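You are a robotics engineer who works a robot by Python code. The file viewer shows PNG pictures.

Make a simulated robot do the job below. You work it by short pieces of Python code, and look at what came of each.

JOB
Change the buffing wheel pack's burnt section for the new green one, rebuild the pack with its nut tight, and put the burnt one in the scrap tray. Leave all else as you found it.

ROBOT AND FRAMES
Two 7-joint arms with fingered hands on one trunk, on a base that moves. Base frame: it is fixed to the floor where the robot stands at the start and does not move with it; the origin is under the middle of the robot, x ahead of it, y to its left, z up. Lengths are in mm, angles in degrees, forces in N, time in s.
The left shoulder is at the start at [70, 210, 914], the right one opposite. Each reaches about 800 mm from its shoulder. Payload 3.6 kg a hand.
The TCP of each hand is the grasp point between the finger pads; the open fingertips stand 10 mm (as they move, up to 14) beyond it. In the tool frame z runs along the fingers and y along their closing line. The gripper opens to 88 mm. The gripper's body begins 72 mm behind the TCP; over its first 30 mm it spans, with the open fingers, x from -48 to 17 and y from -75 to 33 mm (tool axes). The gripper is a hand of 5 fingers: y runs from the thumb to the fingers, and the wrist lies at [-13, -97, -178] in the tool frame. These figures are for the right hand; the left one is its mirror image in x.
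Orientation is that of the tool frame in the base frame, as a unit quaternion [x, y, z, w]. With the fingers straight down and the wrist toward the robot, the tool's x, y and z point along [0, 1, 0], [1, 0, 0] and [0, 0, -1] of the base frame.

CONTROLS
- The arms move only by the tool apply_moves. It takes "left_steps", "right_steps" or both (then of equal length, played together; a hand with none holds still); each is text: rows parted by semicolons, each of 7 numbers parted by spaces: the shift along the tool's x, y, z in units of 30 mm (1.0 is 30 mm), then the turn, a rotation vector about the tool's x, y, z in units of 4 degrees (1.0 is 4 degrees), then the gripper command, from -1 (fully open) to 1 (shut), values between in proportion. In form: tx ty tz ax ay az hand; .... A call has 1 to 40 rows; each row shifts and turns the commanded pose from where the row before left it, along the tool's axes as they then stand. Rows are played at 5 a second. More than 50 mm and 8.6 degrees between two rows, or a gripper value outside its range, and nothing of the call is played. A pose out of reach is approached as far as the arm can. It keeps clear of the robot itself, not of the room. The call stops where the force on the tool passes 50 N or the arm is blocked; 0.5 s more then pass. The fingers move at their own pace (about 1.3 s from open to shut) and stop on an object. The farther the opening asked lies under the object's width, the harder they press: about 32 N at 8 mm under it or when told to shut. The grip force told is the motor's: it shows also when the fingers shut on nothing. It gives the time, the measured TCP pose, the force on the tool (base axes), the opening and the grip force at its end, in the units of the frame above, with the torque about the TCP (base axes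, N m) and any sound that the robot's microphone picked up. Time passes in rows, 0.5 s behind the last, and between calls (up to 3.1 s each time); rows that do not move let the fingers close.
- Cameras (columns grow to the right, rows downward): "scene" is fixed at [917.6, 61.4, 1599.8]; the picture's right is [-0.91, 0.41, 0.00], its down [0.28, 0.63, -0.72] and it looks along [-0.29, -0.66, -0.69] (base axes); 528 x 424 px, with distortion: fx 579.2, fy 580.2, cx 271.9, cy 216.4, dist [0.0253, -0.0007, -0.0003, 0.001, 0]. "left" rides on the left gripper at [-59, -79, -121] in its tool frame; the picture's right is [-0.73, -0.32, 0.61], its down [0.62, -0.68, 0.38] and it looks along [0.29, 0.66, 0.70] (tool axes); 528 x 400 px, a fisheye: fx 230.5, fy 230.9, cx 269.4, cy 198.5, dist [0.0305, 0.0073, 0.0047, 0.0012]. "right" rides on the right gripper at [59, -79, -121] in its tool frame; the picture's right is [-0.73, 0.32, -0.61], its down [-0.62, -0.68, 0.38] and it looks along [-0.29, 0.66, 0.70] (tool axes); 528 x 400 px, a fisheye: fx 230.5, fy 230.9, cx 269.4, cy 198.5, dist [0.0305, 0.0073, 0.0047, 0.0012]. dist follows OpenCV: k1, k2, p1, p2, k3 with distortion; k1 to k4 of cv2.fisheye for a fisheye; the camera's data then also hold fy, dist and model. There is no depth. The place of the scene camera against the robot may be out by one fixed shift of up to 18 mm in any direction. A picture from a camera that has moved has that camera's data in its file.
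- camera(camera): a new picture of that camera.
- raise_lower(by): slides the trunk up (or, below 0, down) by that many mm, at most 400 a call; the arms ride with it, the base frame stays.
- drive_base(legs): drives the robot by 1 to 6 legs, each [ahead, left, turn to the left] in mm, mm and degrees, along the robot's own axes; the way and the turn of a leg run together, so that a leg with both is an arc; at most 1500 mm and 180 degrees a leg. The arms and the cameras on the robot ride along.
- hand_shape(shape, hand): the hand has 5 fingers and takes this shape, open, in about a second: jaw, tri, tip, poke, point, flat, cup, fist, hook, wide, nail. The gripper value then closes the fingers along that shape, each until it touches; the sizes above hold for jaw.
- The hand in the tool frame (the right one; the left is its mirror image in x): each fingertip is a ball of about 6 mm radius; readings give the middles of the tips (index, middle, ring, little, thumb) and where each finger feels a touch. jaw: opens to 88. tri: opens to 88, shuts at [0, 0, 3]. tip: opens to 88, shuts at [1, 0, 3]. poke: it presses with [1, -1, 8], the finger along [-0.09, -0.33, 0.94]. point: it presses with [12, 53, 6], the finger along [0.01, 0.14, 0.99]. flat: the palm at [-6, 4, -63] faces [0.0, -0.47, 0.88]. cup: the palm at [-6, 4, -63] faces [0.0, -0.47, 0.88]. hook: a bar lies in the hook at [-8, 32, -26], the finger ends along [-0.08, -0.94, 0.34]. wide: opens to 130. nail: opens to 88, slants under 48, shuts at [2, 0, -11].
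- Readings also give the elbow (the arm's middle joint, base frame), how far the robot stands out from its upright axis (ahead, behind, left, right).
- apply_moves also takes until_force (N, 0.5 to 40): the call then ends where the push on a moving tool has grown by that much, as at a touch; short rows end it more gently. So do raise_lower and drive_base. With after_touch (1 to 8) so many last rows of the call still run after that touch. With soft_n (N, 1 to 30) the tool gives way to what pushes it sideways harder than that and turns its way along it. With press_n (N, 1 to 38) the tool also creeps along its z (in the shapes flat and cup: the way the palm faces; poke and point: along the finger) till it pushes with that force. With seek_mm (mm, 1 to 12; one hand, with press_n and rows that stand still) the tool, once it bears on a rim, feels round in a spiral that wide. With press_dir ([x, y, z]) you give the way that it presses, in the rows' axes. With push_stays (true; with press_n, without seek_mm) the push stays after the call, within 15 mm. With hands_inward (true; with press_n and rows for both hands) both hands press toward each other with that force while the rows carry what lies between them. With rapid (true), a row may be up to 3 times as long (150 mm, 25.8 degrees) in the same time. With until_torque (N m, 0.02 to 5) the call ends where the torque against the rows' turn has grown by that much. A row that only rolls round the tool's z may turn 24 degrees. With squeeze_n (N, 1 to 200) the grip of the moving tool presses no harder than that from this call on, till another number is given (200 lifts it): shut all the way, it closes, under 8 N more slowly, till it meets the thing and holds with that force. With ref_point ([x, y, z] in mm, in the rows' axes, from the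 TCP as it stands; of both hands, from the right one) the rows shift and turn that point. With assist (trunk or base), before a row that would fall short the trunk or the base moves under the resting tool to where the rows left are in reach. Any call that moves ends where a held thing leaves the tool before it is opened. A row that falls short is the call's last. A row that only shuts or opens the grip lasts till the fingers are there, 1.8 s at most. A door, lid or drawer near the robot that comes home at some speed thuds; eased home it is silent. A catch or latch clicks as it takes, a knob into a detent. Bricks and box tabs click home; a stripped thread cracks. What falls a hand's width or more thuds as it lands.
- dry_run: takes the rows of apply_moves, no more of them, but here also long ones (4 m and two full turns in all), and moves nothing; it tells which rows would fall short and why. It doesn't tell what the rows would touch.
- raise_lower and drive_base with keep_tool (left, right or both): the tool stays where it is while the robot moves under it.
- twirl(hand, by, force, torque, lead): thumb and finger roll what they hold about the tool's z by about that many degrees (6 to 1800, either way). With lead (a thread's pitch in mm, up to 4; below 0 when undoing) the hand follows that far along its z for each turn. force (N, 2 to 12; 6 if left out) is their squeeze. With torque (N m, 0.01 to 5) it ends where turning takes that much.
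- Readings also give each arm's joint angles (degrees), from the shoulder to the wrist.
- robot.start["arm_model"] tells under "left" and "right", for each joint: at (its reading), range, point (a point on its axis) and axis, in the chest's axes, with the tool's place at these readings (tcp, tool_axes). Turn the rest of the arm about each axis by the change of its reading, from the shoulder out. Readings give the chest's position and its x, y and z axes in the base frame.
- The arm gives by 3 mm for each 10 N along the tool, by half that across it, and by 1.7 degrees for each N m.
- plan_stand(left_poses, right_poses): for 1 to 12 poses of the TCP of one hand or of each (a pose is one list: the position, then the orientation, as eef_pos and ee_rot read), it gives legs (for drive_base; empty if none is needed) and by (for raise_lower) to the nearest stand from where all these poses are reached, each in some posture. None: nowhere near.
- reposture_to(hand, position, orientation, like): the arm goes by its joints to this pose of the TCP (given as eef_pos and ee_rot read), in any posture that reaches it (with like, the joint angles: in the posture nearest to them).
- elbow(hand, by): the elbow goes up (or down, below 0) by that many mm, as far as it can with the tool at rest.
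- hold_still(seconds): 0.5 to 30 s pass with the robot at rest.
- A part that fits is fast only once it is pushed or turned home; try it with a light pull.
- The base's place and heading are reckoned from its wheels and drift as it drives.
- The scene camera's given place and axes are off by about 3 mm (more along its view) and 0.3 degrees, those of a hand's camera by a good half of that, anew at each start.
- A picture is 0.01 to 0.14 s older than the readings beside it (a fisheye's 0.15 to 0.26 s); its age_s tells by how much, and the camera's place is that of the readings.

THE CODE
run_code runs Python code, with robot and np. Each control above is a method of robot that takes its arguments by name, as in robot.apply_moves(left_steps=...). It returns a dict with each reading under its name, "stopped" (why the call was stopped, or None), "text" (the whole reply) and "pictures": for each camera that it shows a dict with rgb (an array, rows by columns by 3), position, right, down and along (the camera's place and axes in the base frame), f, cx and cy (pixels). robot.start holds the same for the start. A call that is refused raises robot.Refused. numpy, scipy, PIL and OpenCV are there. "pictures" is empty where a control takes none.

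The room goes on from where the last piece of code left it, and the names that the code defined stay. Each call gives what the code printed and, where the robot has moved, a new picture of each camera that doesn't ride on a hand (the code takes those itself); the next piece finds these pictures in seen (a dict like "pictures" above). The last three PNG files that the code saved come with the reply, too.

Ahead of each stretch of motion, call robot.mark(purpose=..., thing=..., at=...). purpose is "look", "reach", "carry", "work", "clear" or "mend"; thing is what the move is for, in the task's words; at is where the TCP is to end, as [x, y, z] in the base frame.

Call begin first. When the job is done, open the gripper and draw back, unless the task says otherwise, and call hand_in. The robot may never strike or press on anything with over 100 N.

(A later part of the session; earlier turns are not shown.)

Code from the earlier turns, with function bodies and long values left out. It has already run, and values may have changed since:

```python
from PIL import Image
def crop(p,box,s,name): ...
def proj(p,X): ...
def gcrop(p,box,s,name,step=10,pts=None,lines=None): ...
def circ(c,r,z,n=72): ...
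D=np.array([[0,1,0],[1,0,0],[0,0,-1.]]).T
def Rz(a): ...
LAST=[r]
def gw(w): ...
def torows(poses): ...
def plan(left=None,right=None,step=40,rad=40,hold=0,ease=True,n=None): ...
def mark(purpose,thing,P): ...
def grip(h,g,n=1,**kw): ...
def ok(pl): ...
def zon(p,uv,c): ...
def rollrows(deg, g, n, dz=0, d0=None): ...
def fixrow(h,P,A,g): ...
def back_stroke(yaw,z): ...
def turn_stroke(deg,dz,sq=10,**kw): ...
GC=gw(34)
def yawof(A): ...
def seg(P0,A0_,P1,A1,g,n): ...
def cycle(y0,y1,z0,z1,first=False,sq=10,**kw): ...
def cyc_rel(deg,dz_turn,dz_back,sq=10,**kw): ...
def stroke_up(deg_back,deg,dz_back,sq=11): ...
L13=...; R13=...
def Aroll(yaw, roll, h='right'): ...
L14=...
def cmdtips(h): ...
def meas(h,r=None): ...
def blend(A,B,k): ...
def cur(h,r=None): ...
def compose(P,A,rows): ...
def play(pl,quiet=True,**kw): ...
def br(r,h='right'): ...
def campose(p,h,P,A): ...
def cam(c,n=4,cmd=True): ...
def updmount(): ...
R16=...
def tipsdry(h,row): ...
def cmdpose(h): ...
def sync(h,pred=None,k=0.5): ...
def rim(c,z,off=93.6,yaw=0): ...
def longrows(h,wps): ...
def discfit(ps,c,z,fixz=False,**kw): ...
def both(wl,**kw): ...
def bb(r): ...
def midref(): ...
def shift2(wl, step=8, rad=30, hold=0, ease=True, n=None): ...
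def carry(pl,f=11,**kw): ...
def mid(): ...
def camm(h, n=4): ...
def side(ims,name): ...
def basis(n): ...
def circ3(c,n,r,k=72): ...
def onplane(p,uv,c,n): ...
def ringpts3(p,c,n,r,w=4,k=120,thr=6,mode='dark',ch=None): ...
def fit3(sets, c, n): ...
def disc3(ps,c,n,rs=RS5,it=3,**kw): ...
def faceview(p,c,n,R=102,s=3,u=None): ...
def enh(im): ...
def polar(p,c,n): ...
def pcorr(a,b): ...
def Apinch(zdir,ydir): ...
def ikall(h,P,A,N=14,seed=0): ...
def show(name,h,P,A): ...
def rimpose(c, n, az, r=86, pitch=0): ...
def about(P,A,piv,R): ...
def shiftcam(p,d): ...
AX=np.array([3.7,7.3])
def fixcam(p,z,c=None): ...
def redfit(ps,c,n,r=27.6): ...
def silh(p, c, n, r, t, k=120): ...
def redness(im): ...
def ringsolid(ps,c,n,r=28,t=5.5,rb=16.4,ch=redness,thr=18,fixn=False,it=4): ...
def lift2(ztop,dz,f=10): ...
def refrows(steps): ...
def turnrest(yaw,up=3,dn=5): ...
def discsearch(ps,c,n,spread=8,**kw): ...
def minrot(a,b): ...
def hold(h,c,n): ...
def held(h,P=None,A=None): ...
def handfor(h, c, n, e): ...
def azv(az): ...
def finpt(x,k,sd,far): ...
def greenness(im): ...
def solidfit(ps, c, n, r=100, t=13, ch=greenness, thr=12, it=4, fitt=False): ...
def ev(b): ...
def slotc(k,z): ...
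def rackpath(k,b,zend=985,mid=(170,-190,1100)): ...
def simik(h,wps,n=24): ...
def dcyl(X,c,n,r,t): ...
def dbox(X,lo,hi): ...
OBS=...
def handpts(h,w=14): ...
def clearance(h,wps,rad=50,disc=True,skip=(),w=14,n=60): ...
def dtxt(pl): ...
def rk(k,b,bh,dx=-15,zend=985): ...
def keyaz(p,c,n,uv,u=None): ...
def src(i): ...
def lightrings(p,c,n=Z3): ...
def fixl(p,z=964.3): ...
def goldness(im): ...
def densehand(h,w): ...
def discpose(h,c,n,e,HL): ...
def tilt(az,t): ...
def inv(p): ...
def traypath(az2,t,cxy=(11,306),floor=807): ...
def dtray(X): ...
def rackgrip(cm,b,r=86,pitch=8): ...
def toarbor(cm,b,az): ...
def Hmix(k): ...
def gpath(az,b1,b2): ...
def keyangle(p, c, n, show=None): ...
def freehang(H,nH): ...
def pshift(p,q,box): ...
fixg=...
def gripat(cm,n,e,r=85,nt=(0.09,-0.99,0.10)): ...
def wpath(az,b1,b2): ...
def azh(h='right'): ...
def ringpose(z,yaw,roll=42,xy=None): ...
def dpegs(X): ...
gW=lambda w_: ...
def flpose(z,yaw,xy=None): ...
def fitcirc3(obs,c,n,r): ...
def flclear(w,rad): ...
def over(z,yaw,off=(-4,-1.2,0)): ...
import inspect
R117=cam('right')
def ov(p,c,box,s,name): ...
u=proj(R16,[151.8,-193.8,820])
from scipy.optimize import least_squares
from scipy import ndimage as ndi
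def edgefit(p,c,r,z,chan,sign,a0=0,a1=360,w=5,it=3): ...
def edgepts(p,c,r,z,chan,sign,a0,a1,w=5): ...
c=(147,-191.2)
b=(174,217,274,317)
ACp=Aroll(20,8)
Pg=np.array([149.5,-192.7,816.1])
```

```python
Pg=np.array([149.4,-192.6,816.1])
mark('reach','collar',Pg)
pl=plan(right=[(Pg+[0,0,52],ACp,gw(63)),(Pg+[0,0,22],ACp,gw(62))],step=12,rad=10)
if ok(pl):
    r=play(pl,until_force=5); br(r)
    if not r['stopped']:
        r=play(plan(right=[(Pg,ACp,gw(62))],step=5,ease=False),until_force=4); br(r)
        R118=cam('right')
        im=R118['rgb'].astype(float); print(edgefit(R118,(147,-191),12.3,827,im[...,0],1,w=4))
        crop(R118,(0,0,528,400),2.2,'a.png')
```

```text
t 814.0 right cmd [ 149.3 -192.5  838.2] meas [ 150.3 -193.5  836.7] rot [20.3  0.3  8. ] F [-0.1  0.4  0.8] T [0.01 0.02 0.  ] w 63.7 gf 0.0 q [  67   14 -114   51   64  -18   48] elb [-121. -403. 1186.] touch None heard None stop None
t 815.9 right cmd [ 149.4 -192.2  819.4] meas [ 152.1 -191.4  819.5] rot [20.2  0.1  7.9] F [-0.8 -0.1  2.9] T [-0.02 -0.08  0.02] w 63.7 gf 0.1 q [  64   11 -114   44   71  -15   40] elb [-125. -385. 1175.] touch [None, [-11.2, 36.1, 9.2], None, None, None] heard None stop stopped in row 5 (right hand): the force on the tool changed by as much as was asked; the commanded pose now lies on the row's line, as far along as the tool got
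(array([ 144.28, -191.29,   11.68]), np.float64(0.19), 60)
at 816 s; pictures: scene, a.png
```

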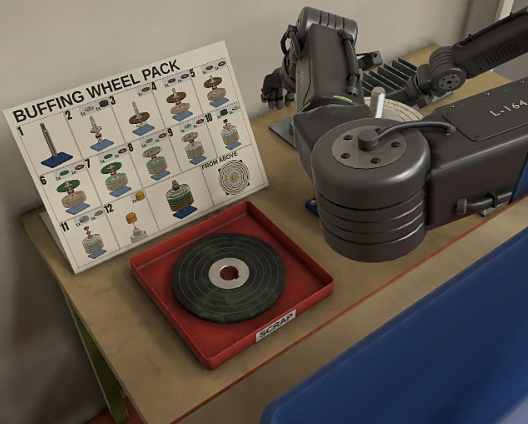

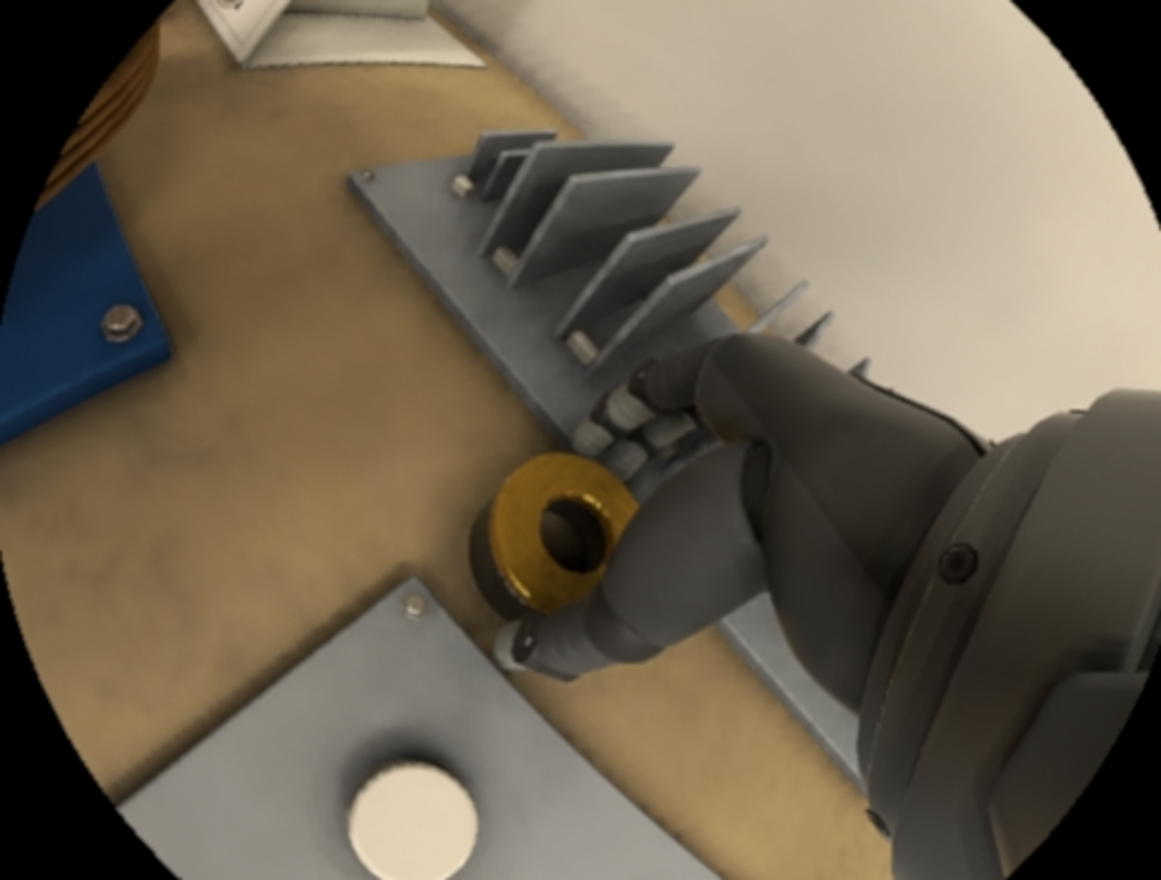

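```python
P,A=cur('right')
Pg=np.array([P[0]-2.5,P[1]-0.5,816.4])
mark('reach','collar',Pg)
rows=torows([(P,A,gw(62)),([*Pg[:2],P[2]],A,gw(55)),(Pg+[0,0,1.5],A,gw(55)),(Pg,A,gw(55))])
r=play({'right':rows},until_force=4); br(r)
if not r['stopped']:
    r=grip('right',GC,squeeze_n=14); br(r); print(r['right_fingertips'])
R119=cam('right')
im=R119['rgb'].astype(float); print(edgefit(R119,(145,-191),12.3,827,im[...,0],1,w=4),cur('right')[0])
a=crop(R119,(194,170,334,310),5,'a.png'); b=crop(R16,(194,170,334,310),5,'a.png')
I=Image.new('RGB',(1400,700)); I.paste(a,(0,0)); I.paste(b,(700,0)); I.save('a.png')
```

```text
t 818.1 right cmd [ 146.9 -192.8  816.2] meas [ 148.2 -193.3  816.5] rot [20.1  0.1  7.9] F [-1.2 -0.2  3.1] T [ 0.02 -0.08 -0.03] w 53.9 gf 0.0 q [  64   12 -114   45   67  -15   43] elb [-125. -389. 1173.] touch [None, [-11.7, 35.9, 8.5], None, None, None] heard None stop None
t 819.4 right cmd [ 147.  -192.9  816. ] meas [ 146.3 -193.7  815.4] rot [20.2  0.2  7.9] F [ 0.1 -0.3  1.2] T [-0.02  0.    0.  ] w 44.8 gf 13.8 q [  64   11 -114   45   68  -15   43] elb [-124. -387. 1170.] touch [[6.8, 24.8, 3.0], [-6.0, 26.2, 2.9], None, None, [-0.3, -24.6, 3.0]] heard None stop None
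[[8.2, 28.1, 3.0], [-7.0, 28.7, 2.5], [-20.6, -6.1, -49.7], [-29.4, -7.3, -55.8], [0.2, -29.2, 3.5]]
(array([ 144.78, -192.14,   11.52]), np.float64(0.3), 60) [ 146.99 -192.9   816.02]
at 820 s; pictures: scene, a.png
```

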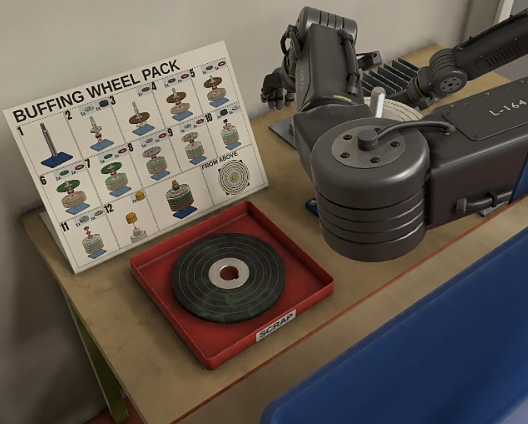

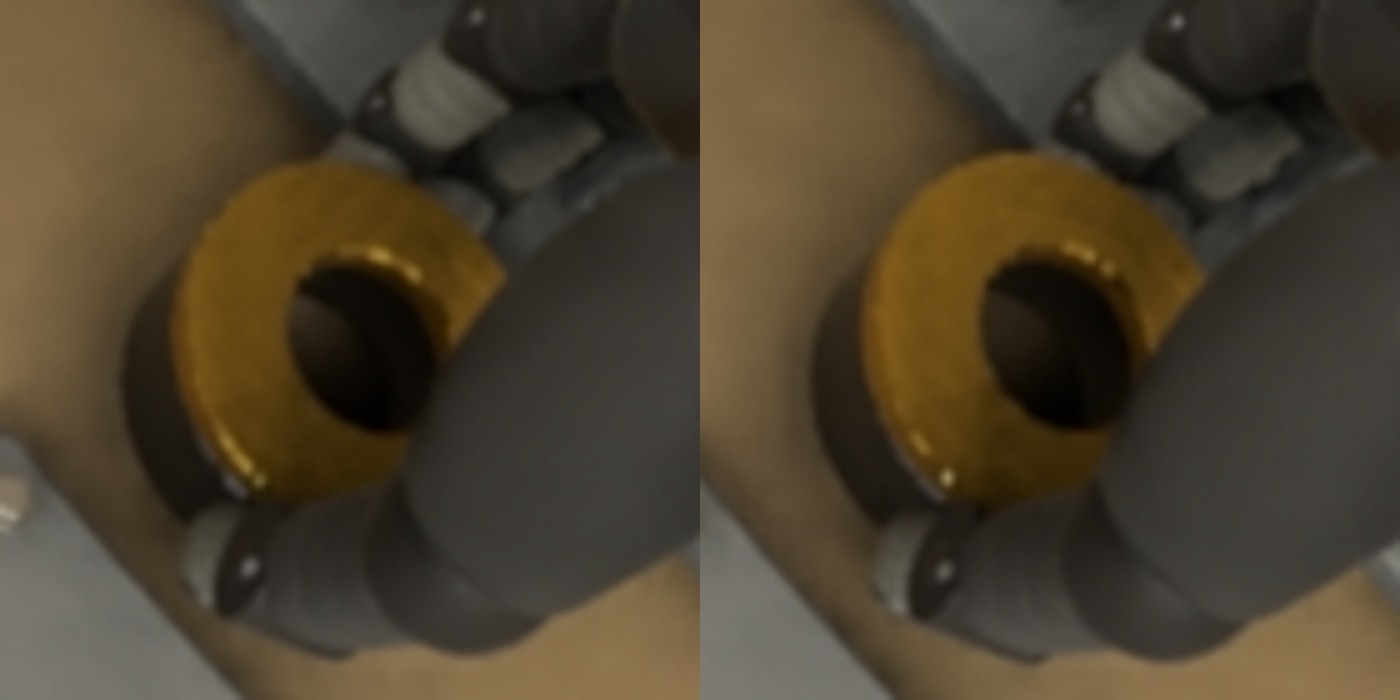

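```python
P,A=cur('right')
Pa=np.array([3.9,7.8,1102]); AC=Aroll(35,8)
wps=[(P+[0,0,130],A),([135,-185,1070],Aroll(22,8)),([30,-55,1110],Aroll(32,8)),([*Pa[:2],1110],AC),(Pa,AC)]
print(clearance('right',wps,rad=60,disc=False,w=46,skip=('bench','fins')))
pl=plan(right=wps,rad=60,step=30)
if ok(pl):
    mark('carry','collar with washer',[3.9,7.8,1027])
    r=play(pl); br(r)
    R120=cam('right'); L120=cam('left')
    crop(R120,(164,140,364,340),4.5,'a.png'); gcrop(L120,(370,0,510,170),6,'b.png',10)
```

```text
{('hand', 'arbor'): (23, np.float64(1.0)), ('hand', 'pegs'): (38, np.float64(0.02))}
t 826.8 right cmd [   4.     7.7 1101.9] meas [   3.9    7.9 1102.6] rot [34.7  0.4  8. ] F [ 0.   0.  -3.1] T [ 0.01 -0.02  0.  ] w 42.5 gf 13.8 q [  95    8 -102   97   62  -53   71] elb [ -90. -363. 1338.] touch [[6.2, 25.5, 3.3], [-7.4, 26.2, 2.7], None, None, [-0.1, -24.7, 2.4]] heard None stop None
at 827 s; pictures: scene, a.png, b.png
```

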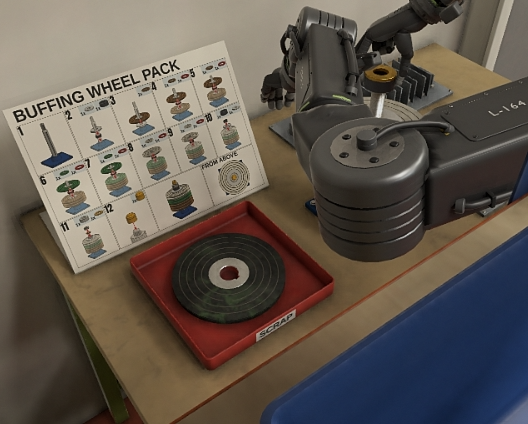

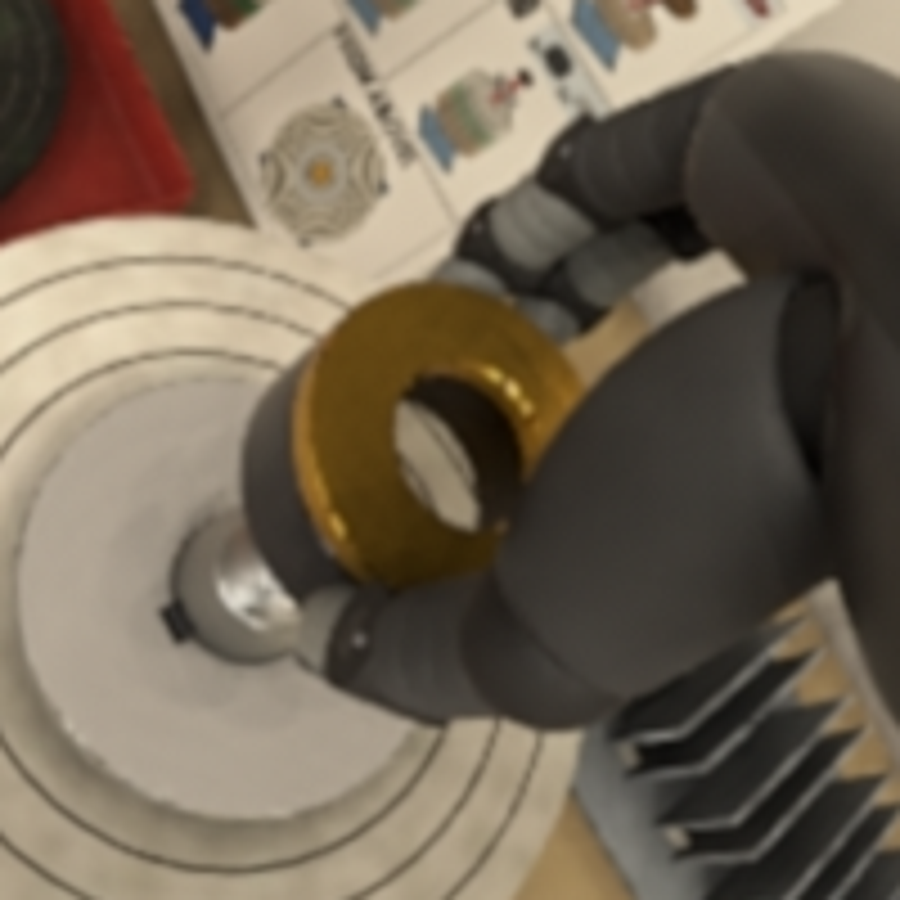

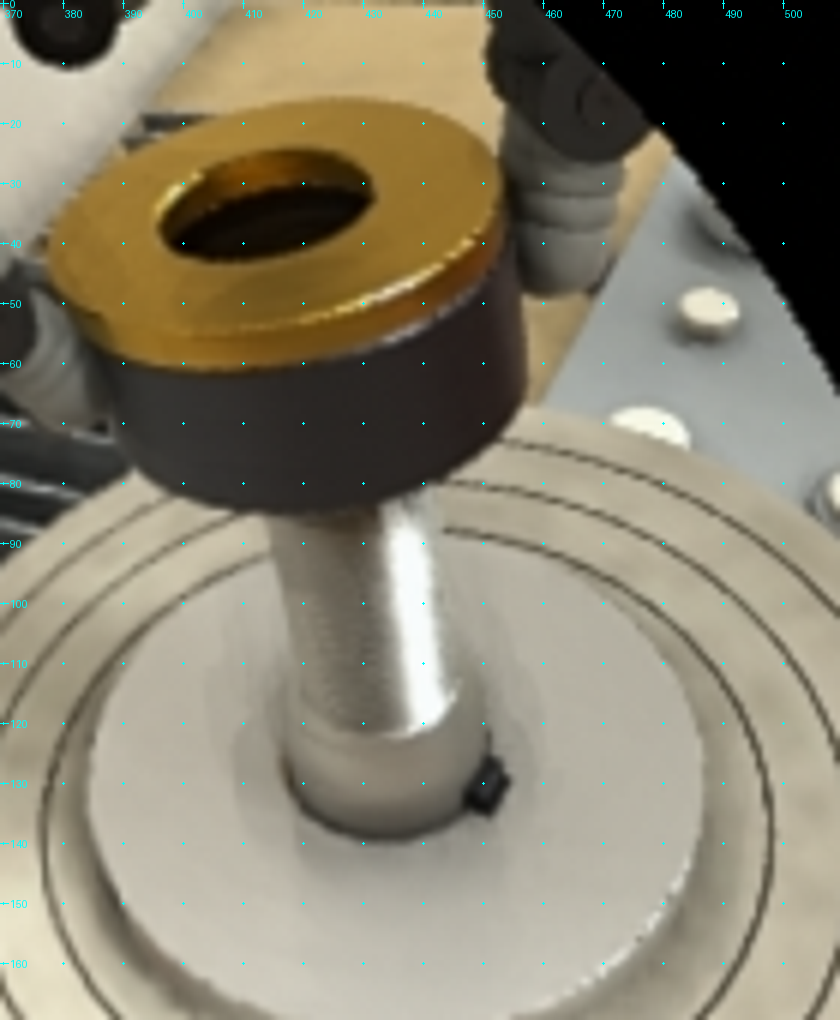

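```python
Lf=fixg(L120,1003.8); Rf=fixg(R120,1003.8)
P,A=cur('right'); zt=P[2]+11
def wlines(p,c,zt): return [proj(p,circ(c,26,zt)),proj(p,circ(c,12.25,zt)),proj(p,circ(c,25,zt-24)),proj(p,circ(AX,12,1030)),proj(p,circ(AX,16,1013.8))]
gcrop(Lf,(370,0,490,150),7,'b.png',10,lines=wlines(Lf,AX,zt)); gcrop(Rf,(184,180,324,320),7,'a.png',10,lines=wlines(Rf,AX,zt))
im=Rf['rgb'].astype(float); print(edgefit(Rf,AX,12.3,zt,im[...,0],1,w=4,a0=60,a1=240))
im=Lf['rgb'].astype(float); ch=(im[...,0]-im[...,2])/(im[...,0]+im[...,2]+20)
print(Lf['position'],Rf['position'])
```

```text
bias [ 0.4 -1.4 -0.4] 0.17 356
  bias [-1.5  0.8 -0.8] 0.18 316
(array([ 1.86,  5.79, 12.19]), np.float64(0.34), 28)
[ -76.54  135.12 1201.58] [ -83.     -4.32 1230.75]
at 827 s; pictures: b.png, a.png
```

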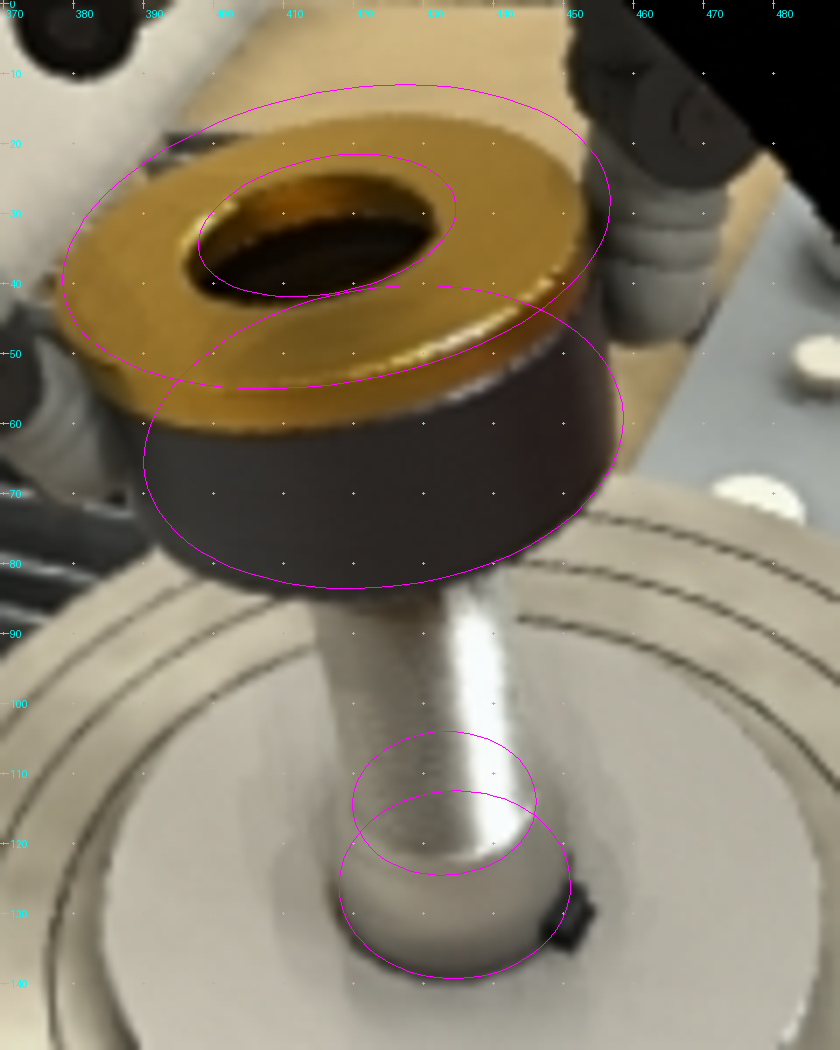

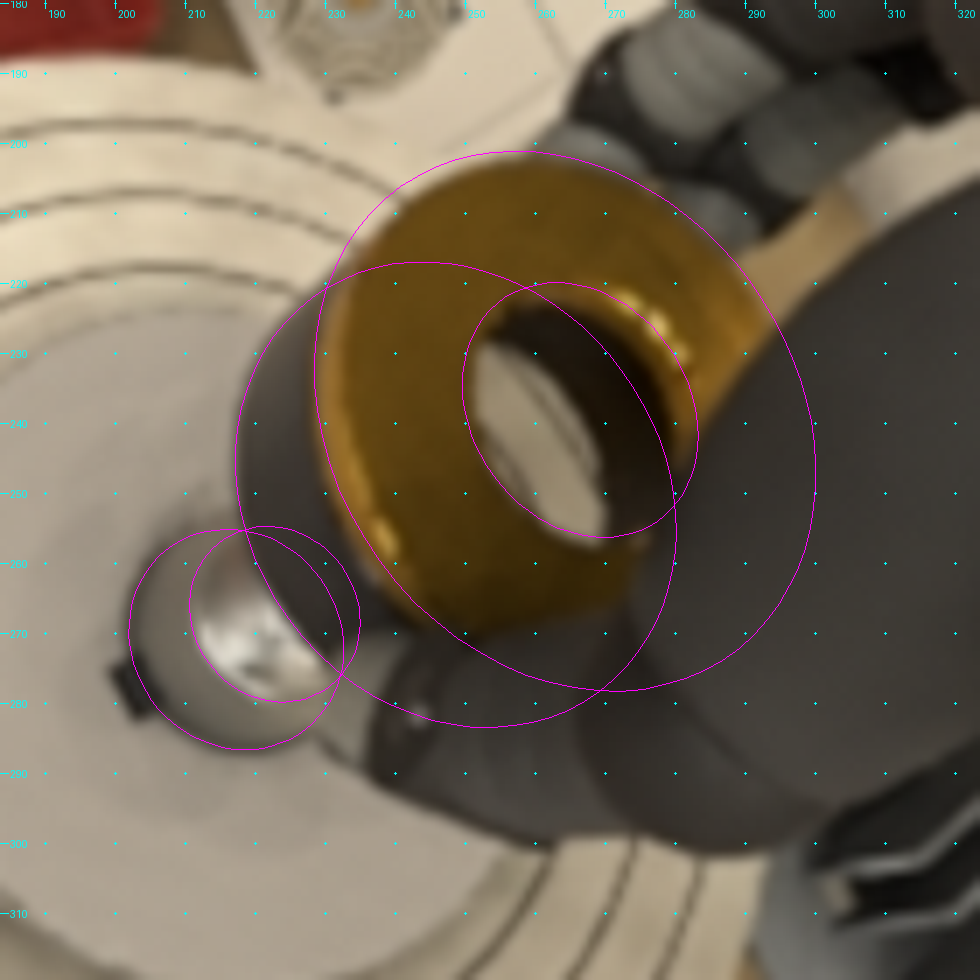

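```python
P,A=cur('right')
Pd=np.array([3.6,7.9,1025.5])
pl=plan(right=[([*Pd[:2],1085],AC),([*Pd[:2],1040],AC)],step=9,ease=False,rad=5)
if ok(pl):
    r=play(pl,until_force=5); br(r)
    if not r['stopped']:
        r=play(plan(right=[(Pd,AC)],step=2.5,ease=False),until_force=4.5); br(r)
    R121=cam('right'); L121=cam('left')
    crop(R121,(164,140,364,340),4.5,'a.png'); gcrop(L121,(380,20,510,170),7,'b.png',10)
```

```text
t 832.5 right cmd [   3.7    7.8 1040. ] meas [   4.     8.2 1039.7] rot [34.7  0.4  8. ] F [-0.9 -1.2 -2.4] T [-0.03  0.02  0.  ] w 42.2 gf 13.9 q [  90    6 -108   94   54  -49   75] elb [ -89. -353. 1306.] touch [[5.5, 25.2, 3.4], [-6.0, 25.7, 3.3], None, None, [0.8, -25.8, 2.1]] heard None stop None
t 834.5 right cmd [   3.3    8.5 1029.8] meas [   2.5    8.6 1030.3] rot [34.8  0.2  8.2] F [-0.3 -0.1 -1.2] T [-0.01 -0.06 -0.02] w 42.0 gf 14.3 q [  88    6 -108   94   52  -49   75] elb [ -89. -356. 1297.] touch [[6.5, 25.6, 3.6], [-5.3, 25.4, 3.6], None, None, [0.5, -25.5, 2.1]] heard None stop stopped in row 6 (right hand): the force on the tool changed by as much as was asked; the commanded pose now lies on the row's line, as far along as the tool got
at 835 s; pictures: scene, a.png, b.png
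```

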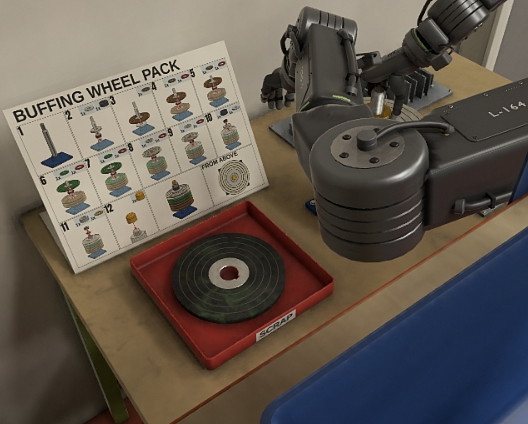

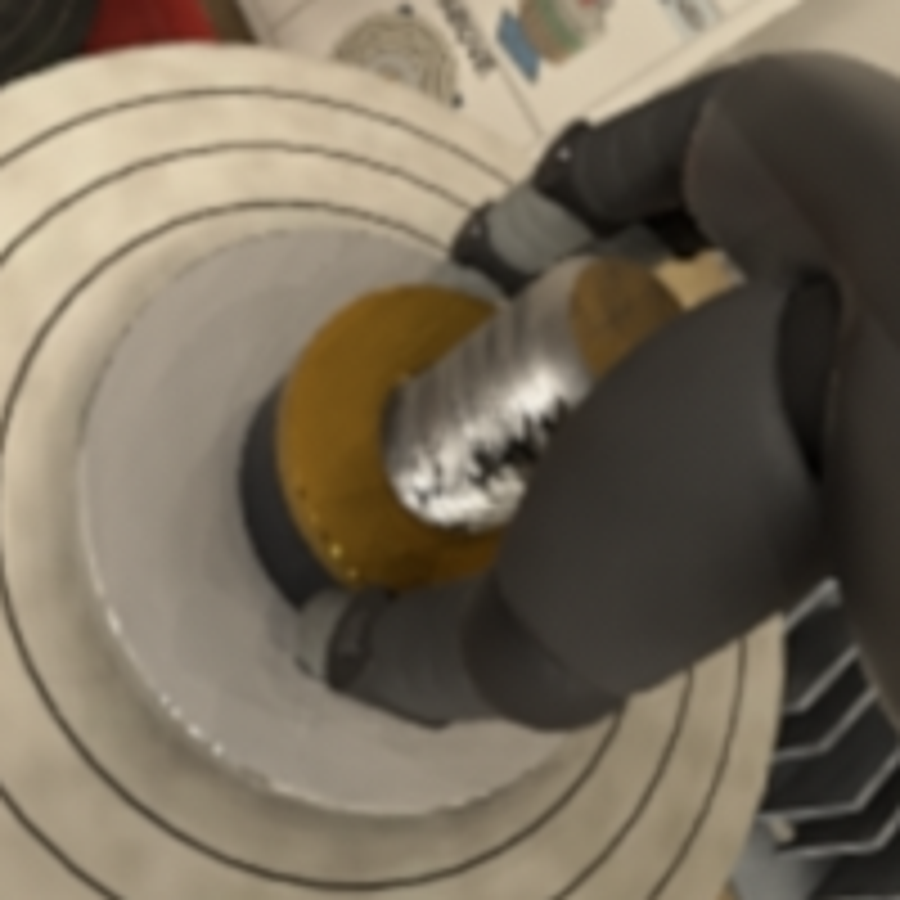

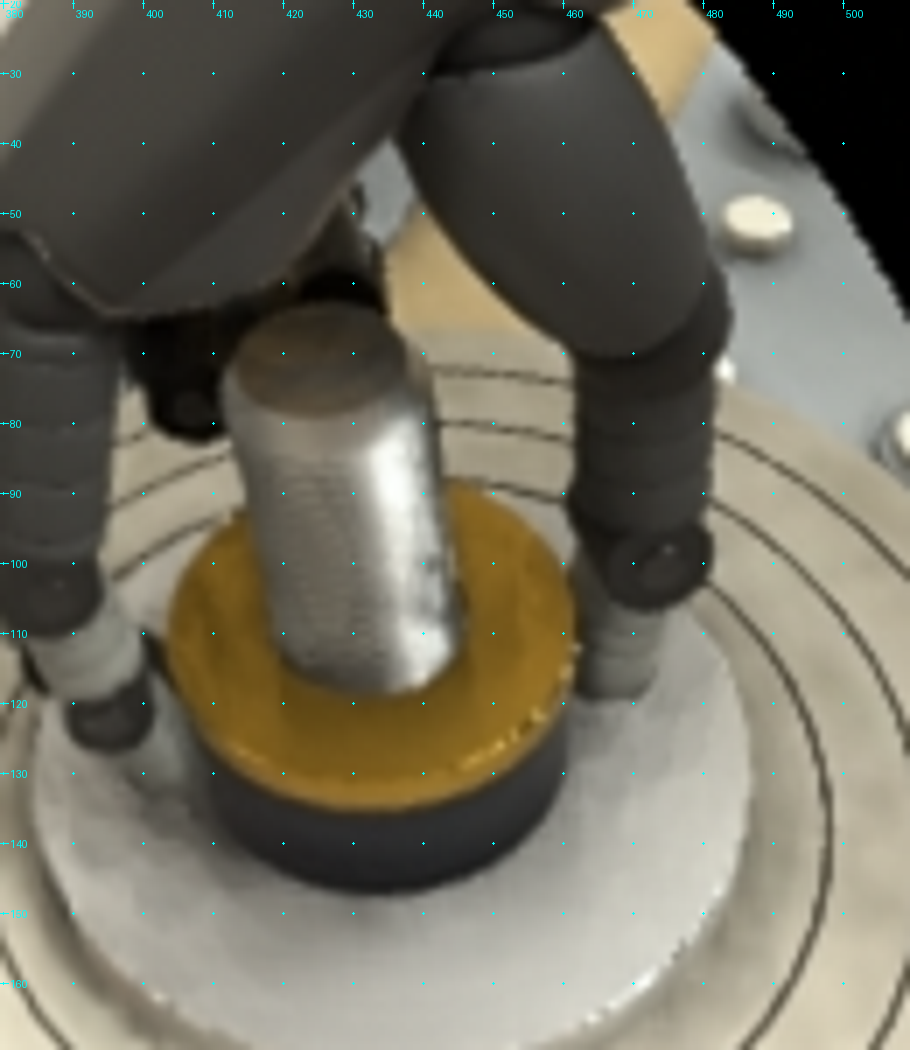

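```python
def washz(p,name=None):
    q=fixg(p,1003.8)
    im=q['rgb'].astype(float); ch=(im[...,0]-im[...,2])/(im[...,0]+im[...,2]+20)
    # near lower edge of washer (brass -> black), and lower edge of the collar (black -> flange)
    out=[]
    for r,z0,chan,sg in ((25.5,1035,ch,1),(25,1014,im.mean(2),-1)):
        zs=[]
        for a in np.radians(np.arange(95,150,5)):
            zz=np.linspace(z0-7,z0+7,141); X=np.c_[np.full(141,AX[0]+r*np.cos(a)),np.full(141,AX[1]+r*np.sin(a)),zz]
            uv=proj(q,X); v=ndi.map_coordinates(chan,[uv[:,1],uv[:,0]],order=3); zs.append(zz[(sg*np.gradient(ndi.gaussian_filter1d(v,3))).argmax()])
        out.append((round(np.median(zs),1),round(np.std(zs),2)))
    print(out); return q
qs=[washz(p) for p in (L13,L14,L121)]
I=Image.new('RGB',(1600,900))
for i,q in enumerate((qs[0],qs[2])):
    u=proj(q,[*AX,1030]); b=(int(u[0]-40),int(u[1]-55),int(u[0]+40),int(u[1]+35))
    I.paste(gcrop(q,b,10,'a.png',0,lines=[proj(q,circ(AX,25,1014)),proj(q,circ(AX,25.5,1038)),proj(q,circ(AX,9.5,1079))]),(800*i,0))
I.save('a.png')
```

```text
bias [ 0.9  0.  -1.4] 0.2 378
[(np.float64(1031.6), np.float64(1.49)), (np.float64(1013.5), np.float64(0.18))]
  bias [ 0.6 -0.7 -1.7] 0.18 326
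[(np.float64(1031.7), np.float64(0.16)), (np.float64(1013.4), np.float64(0.25))]
  bias [ 0.6 -1.5 -0.5] 0.18 339
[(np.float64(1031.1), np.float64(0.13)), (np.float64(1013.8), np.float64(0.41))]
at 835 s; pictures: a.png
```

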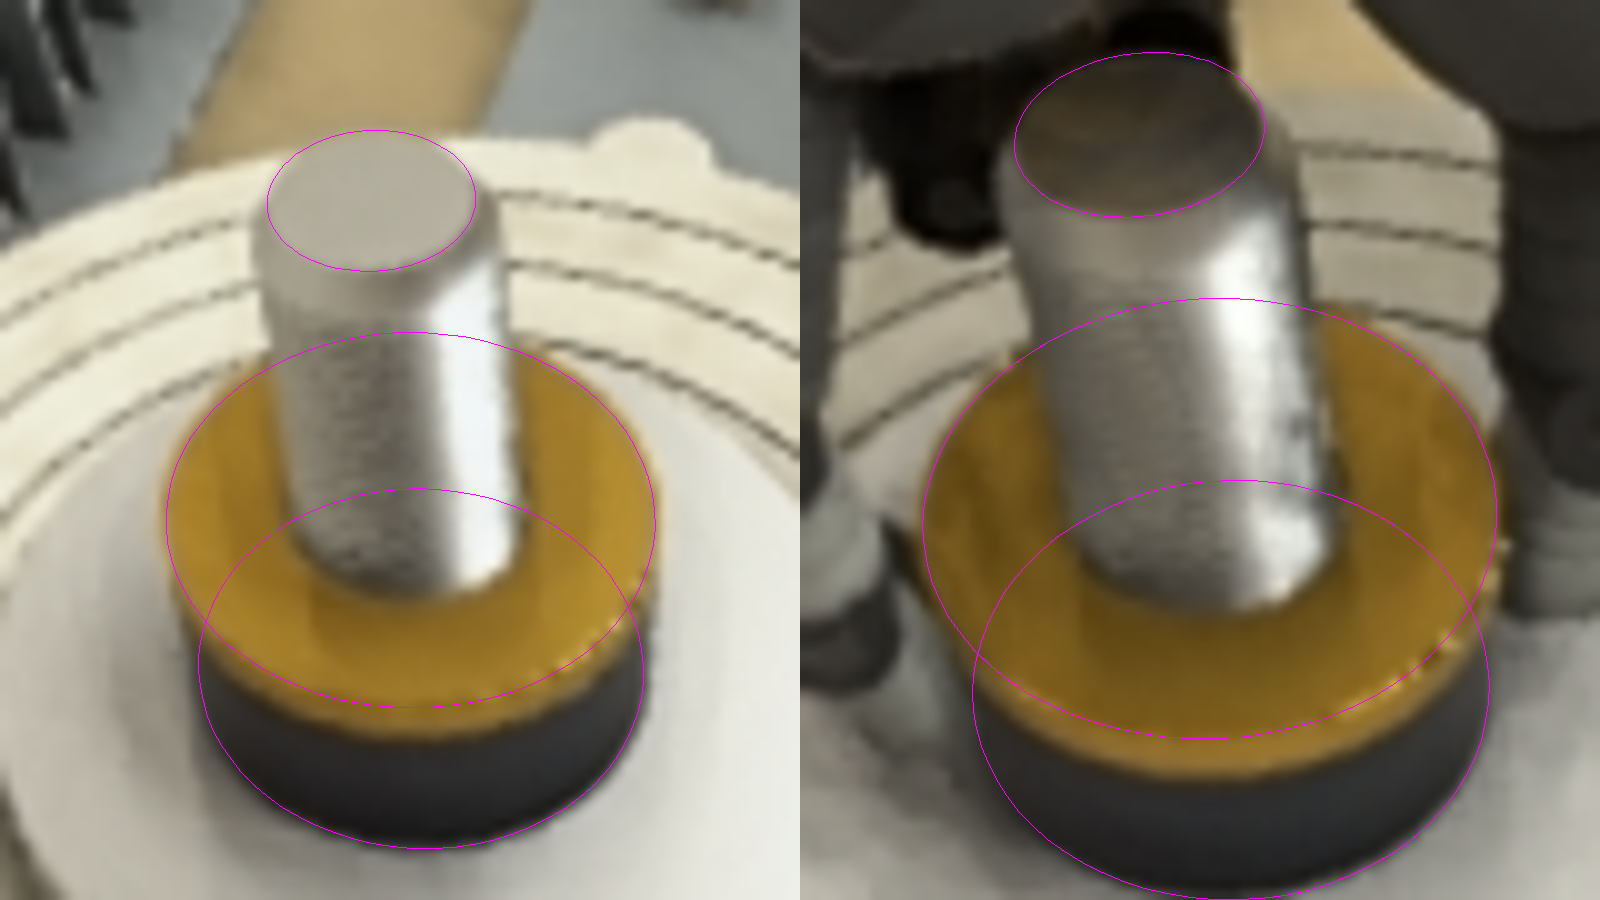

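```python
P,A=cur('right'); A20=Rz(20)@D
Pn=np.array([61.2,-460.7,827.9])
wps=[([*P[:2],1110],A,gw(68)),([15,-110,1112],Aroll(30,5),gw(70)),([45,-330,1040],Aroll(22,1),gw(70)),([*Pn[:2],940],A20,gw(70)),([*Pn[:2],880],A20,gw(70))]
print(clearance('right',wps,rad=55,disc=False,w=68,skip=('bench',)))
mark('clear','collar with washer',[*P[:2],1110])
r=grip('right',gw(68)); br(r)
pl=plan(right=wps,rad=55,step=36)
if ok(pl):
    pa=plan(right=wps,rad=55,step=36)
    k=5; print(compose(*cur('right'),pa['right'][:k])[0],len(pa['right']))
```

```text
{('hand', 'arbor'): (29, np.float64(0.12)), ('hand', 'pack'): (12, np.float64(0.0))}
t 836.6 right cmd [   3.4    8.4 1029.8] meas [   2.4    8.9 1030. ] rot [34.8  0.3  8.1] F [-0.3 -0.1 -0.1] T [ 0.01 -0.    0.  ] w 68.2 gf 0.0 q [  88    6 -108   94   52  -49   75] elb [ -88. -355. 1298.] touch None heard None stop None
[   7.59  -35.11 1110.74] 22
at 837 s; pictures: scene
```

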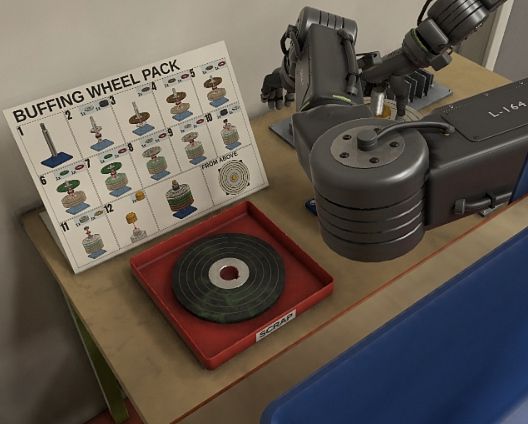

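```python
mark('reach','nut',Pn)
r=play(pl); br(r)
R122=cam('right'); L122=cam('left'); washz(L122)
u=proj(R122,[*Pn[:2],820]); b=(int(u[0]-55),int(u[1]-55),int(u[0]+55),int(u[1]+55))
gcrop(R122,b,8,'a.png',10,lines=[proj(R122,circ(Pn,r_,z)) for r_,z in [(26,826),(12.3,826),(26,806)]])
u=proj(R13,[*Pn[:2],820]); b=(int(u[0]-60),int(u[1]-60),int(u[0]+60),int(u[1]+60))
gcrop(R13,b,7.5,'c.png',10,lines=[proj(R13,circ(Pn,r_,z)) for r_,z in [(26,826),(12.3,826),(26,806)]])
gcrop(L122,(380,40,510,180),7,'b.png',10)
```

```text
t 842.4 right cmd [  61.2 -461.   880.2] meas [  60.6 -461.6  878.9] rot [20.   0.2 -0.2] F [-0.2  0.  -0.3] T [0.   0.   0.04] w 69.7 gf 0.1 q [  75   59 -118   87   47  -15   46] elb [-220. -606. 1257.] touch None heard None stop None
  bias [ 0.6 -0.6 -0.7] 0.18 377
[(np.float64(1030.7), np.float64(0.2)), (np.float64(1013.7), np.float64(0.34))]
at 843 s; pictures: scene, a.png, c.png, b.png
```

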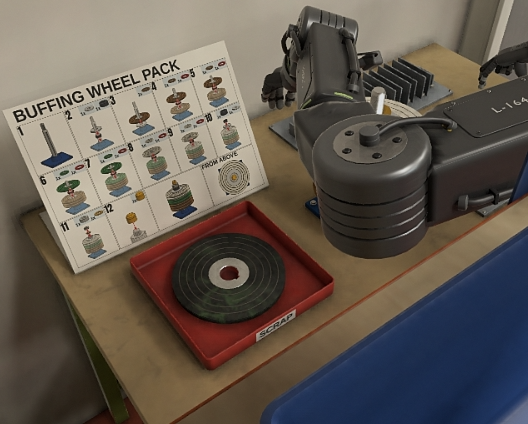

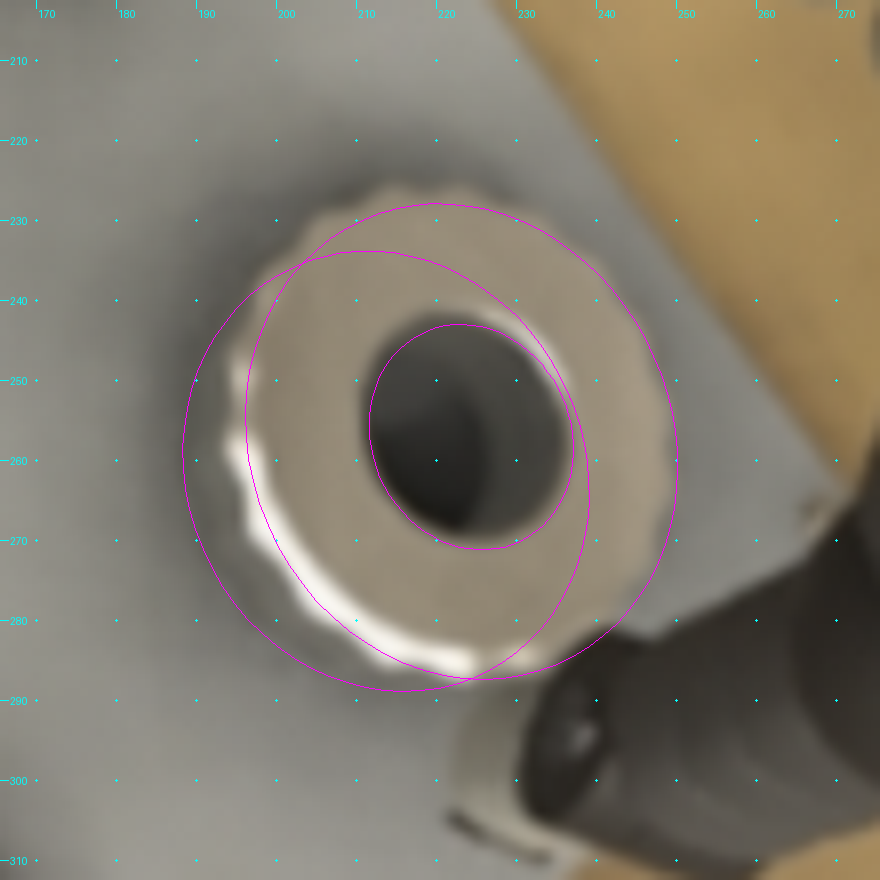

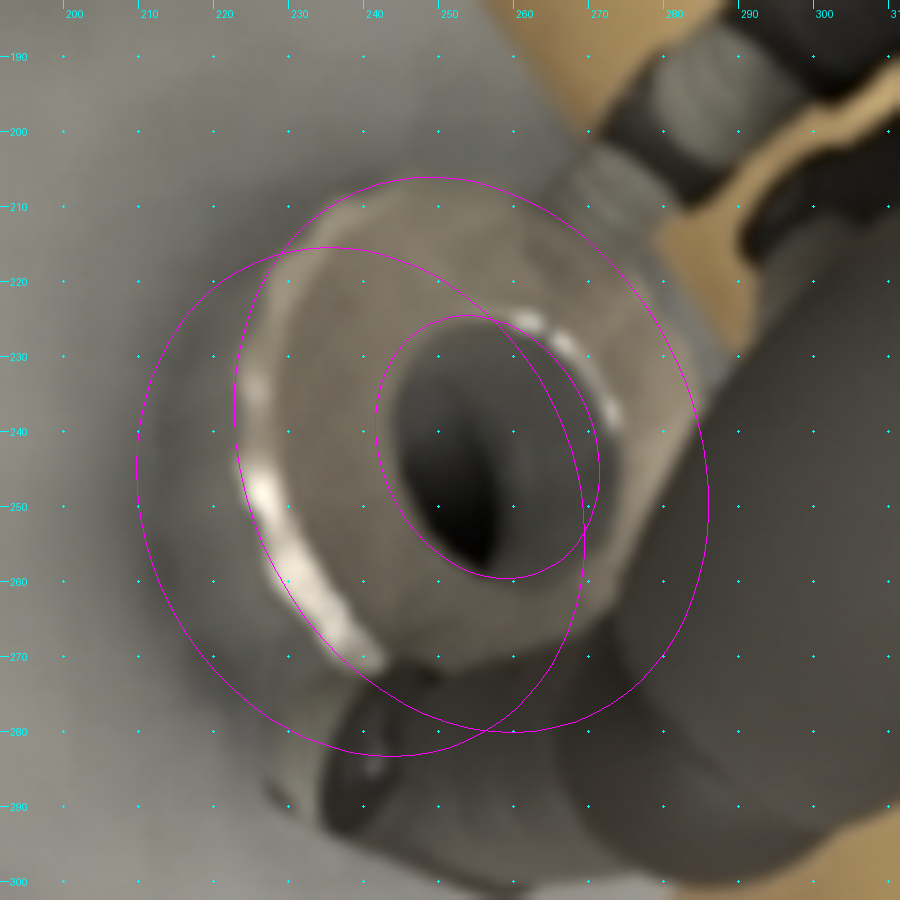

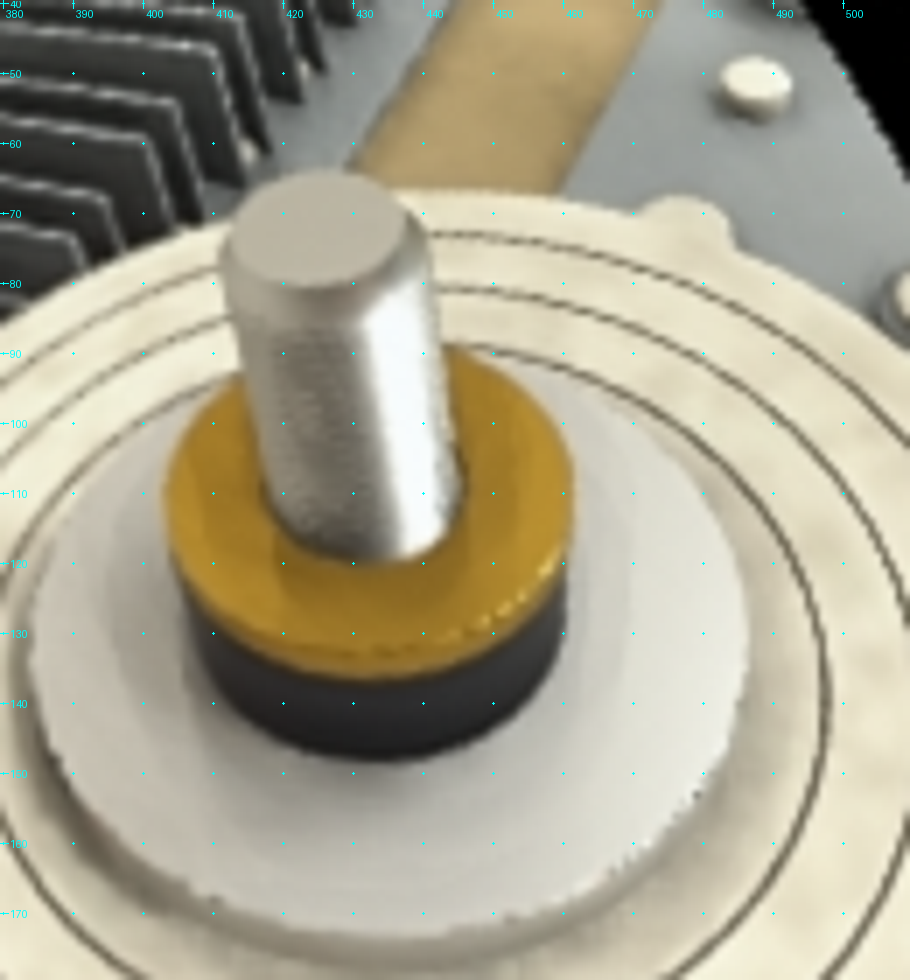

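```python
crop(R122,(0,0,528,400),2.2,'a.png')
im=R122['rgb'].astype(float).mean(2)
for z in (824,826,828,830): print(z,edgefit(R122,Pn[:2],12.3,z,im,1,w=3.5), edgefit(R13,Pn[:2],12.3,z,R13['rgb'].astype(float).mean(2),1,w=3.5))
print(R13['hand'][0],R122['hand'][0]); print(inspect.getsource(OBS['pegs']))
```

```text
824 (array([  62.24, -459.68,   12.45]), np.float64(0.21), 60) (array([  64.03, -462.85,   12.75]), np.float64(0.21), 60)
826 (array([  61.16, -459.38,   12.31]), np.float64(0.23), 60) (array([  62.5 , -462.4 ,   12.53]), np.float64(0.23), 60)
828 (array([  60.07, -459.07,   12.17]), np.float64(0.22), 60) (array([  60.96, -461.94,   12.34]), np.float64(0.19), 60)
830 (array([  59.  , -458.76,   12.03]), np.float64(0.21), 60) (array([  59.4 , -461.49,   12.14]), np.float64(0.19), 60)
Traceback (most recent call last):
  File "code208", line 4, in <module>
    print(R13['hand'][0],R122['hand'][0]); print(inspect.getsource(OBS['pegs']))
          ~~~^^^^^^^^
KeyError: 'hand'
at 843 s; pictures: a.png
```

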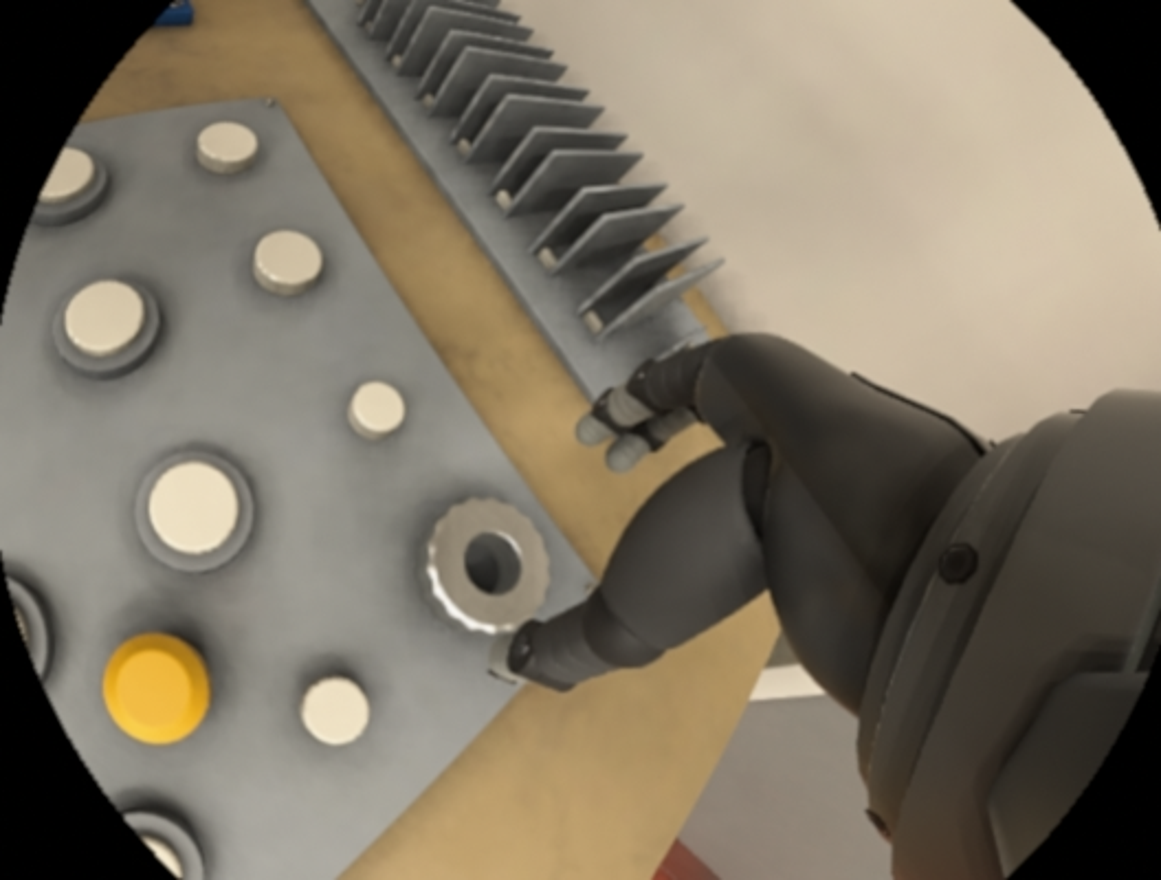

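```python
Pn=np.array([61.7,-460.6,820.0])
mark('reach','nut',Pn)
pl=plan(right=[(Pn+[0,0,16],A20,gw(66))],step=14)
if ok(pl):
    r=play(pl); 
    r=play(plan(right=[(Pn,A20,gw(66))],step=5,ease=False),until_force=4); br(r)
    if not r['stopped']:
        r=grip('right',GC,squeeze_n=14); br(r); print(r['right_fingertips'])
    R123=cam('right'); crop(R123,(164,140,364,340),4.5,'a.png')
    im=R123['rgb'].astype(float).mean(2)
    for z in (825,826,827,828): print(z,edgefit(R123,Pn[:2],12.3,z,im,1,w=3.5,a0=30,a1=240))
```

```text
t 845.7 right cmd [  61.7 -460.7  820.1] meas [  60.8 -460.7  819.5] rot [20.   0.2 -0.2] F [ 0.3 -0.3 -0.6] T [-0.   -0.02  0.03] w 66.6 gf 0.0 q [  63   52 -112   75   41  -10   48] elb [-212. -578. 1214.] touch None heard None stop None
t 847.2 right cmd [  61.7 -460.6  820.1] meas [  60.7 -461.   819.2] rot [20.   0.2 -0.2] F [-0.2 -0.1  0.1] T [-0.03 -0.01 -0.02] w 45.5 gf 13.8 q [  62   52 -112   75   41  -10   48] elb [-215. -579. 1210.] touch [[6.6, 25.7, 3.3], [-6.0, 27.1, 3.2], None, None, [0.4, -26.6, 3.1]] heard None stop None
[[7.9, 30.5, 2.8], [-8.0, 29.9, 3.3], [-21.1, -6.7, -50.9], [-30.5, -6.6, -55.9], [-0.2, -30.6, 3.1]]
825 (array([  63.19, -460.14,   12.35]), np.float64(0.17), 35)
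826 (array([  62.36, -459.89,   12.25]), np.float64(0.17), 35)
827 (array([  61.53, -459.65,   12.13]), np.float64(0.17), 35)
828 (array([  60.7 , -459.41,   12.03]), np.float64(0.14), 35)
at 847 s; pictures: scene, a.png
```

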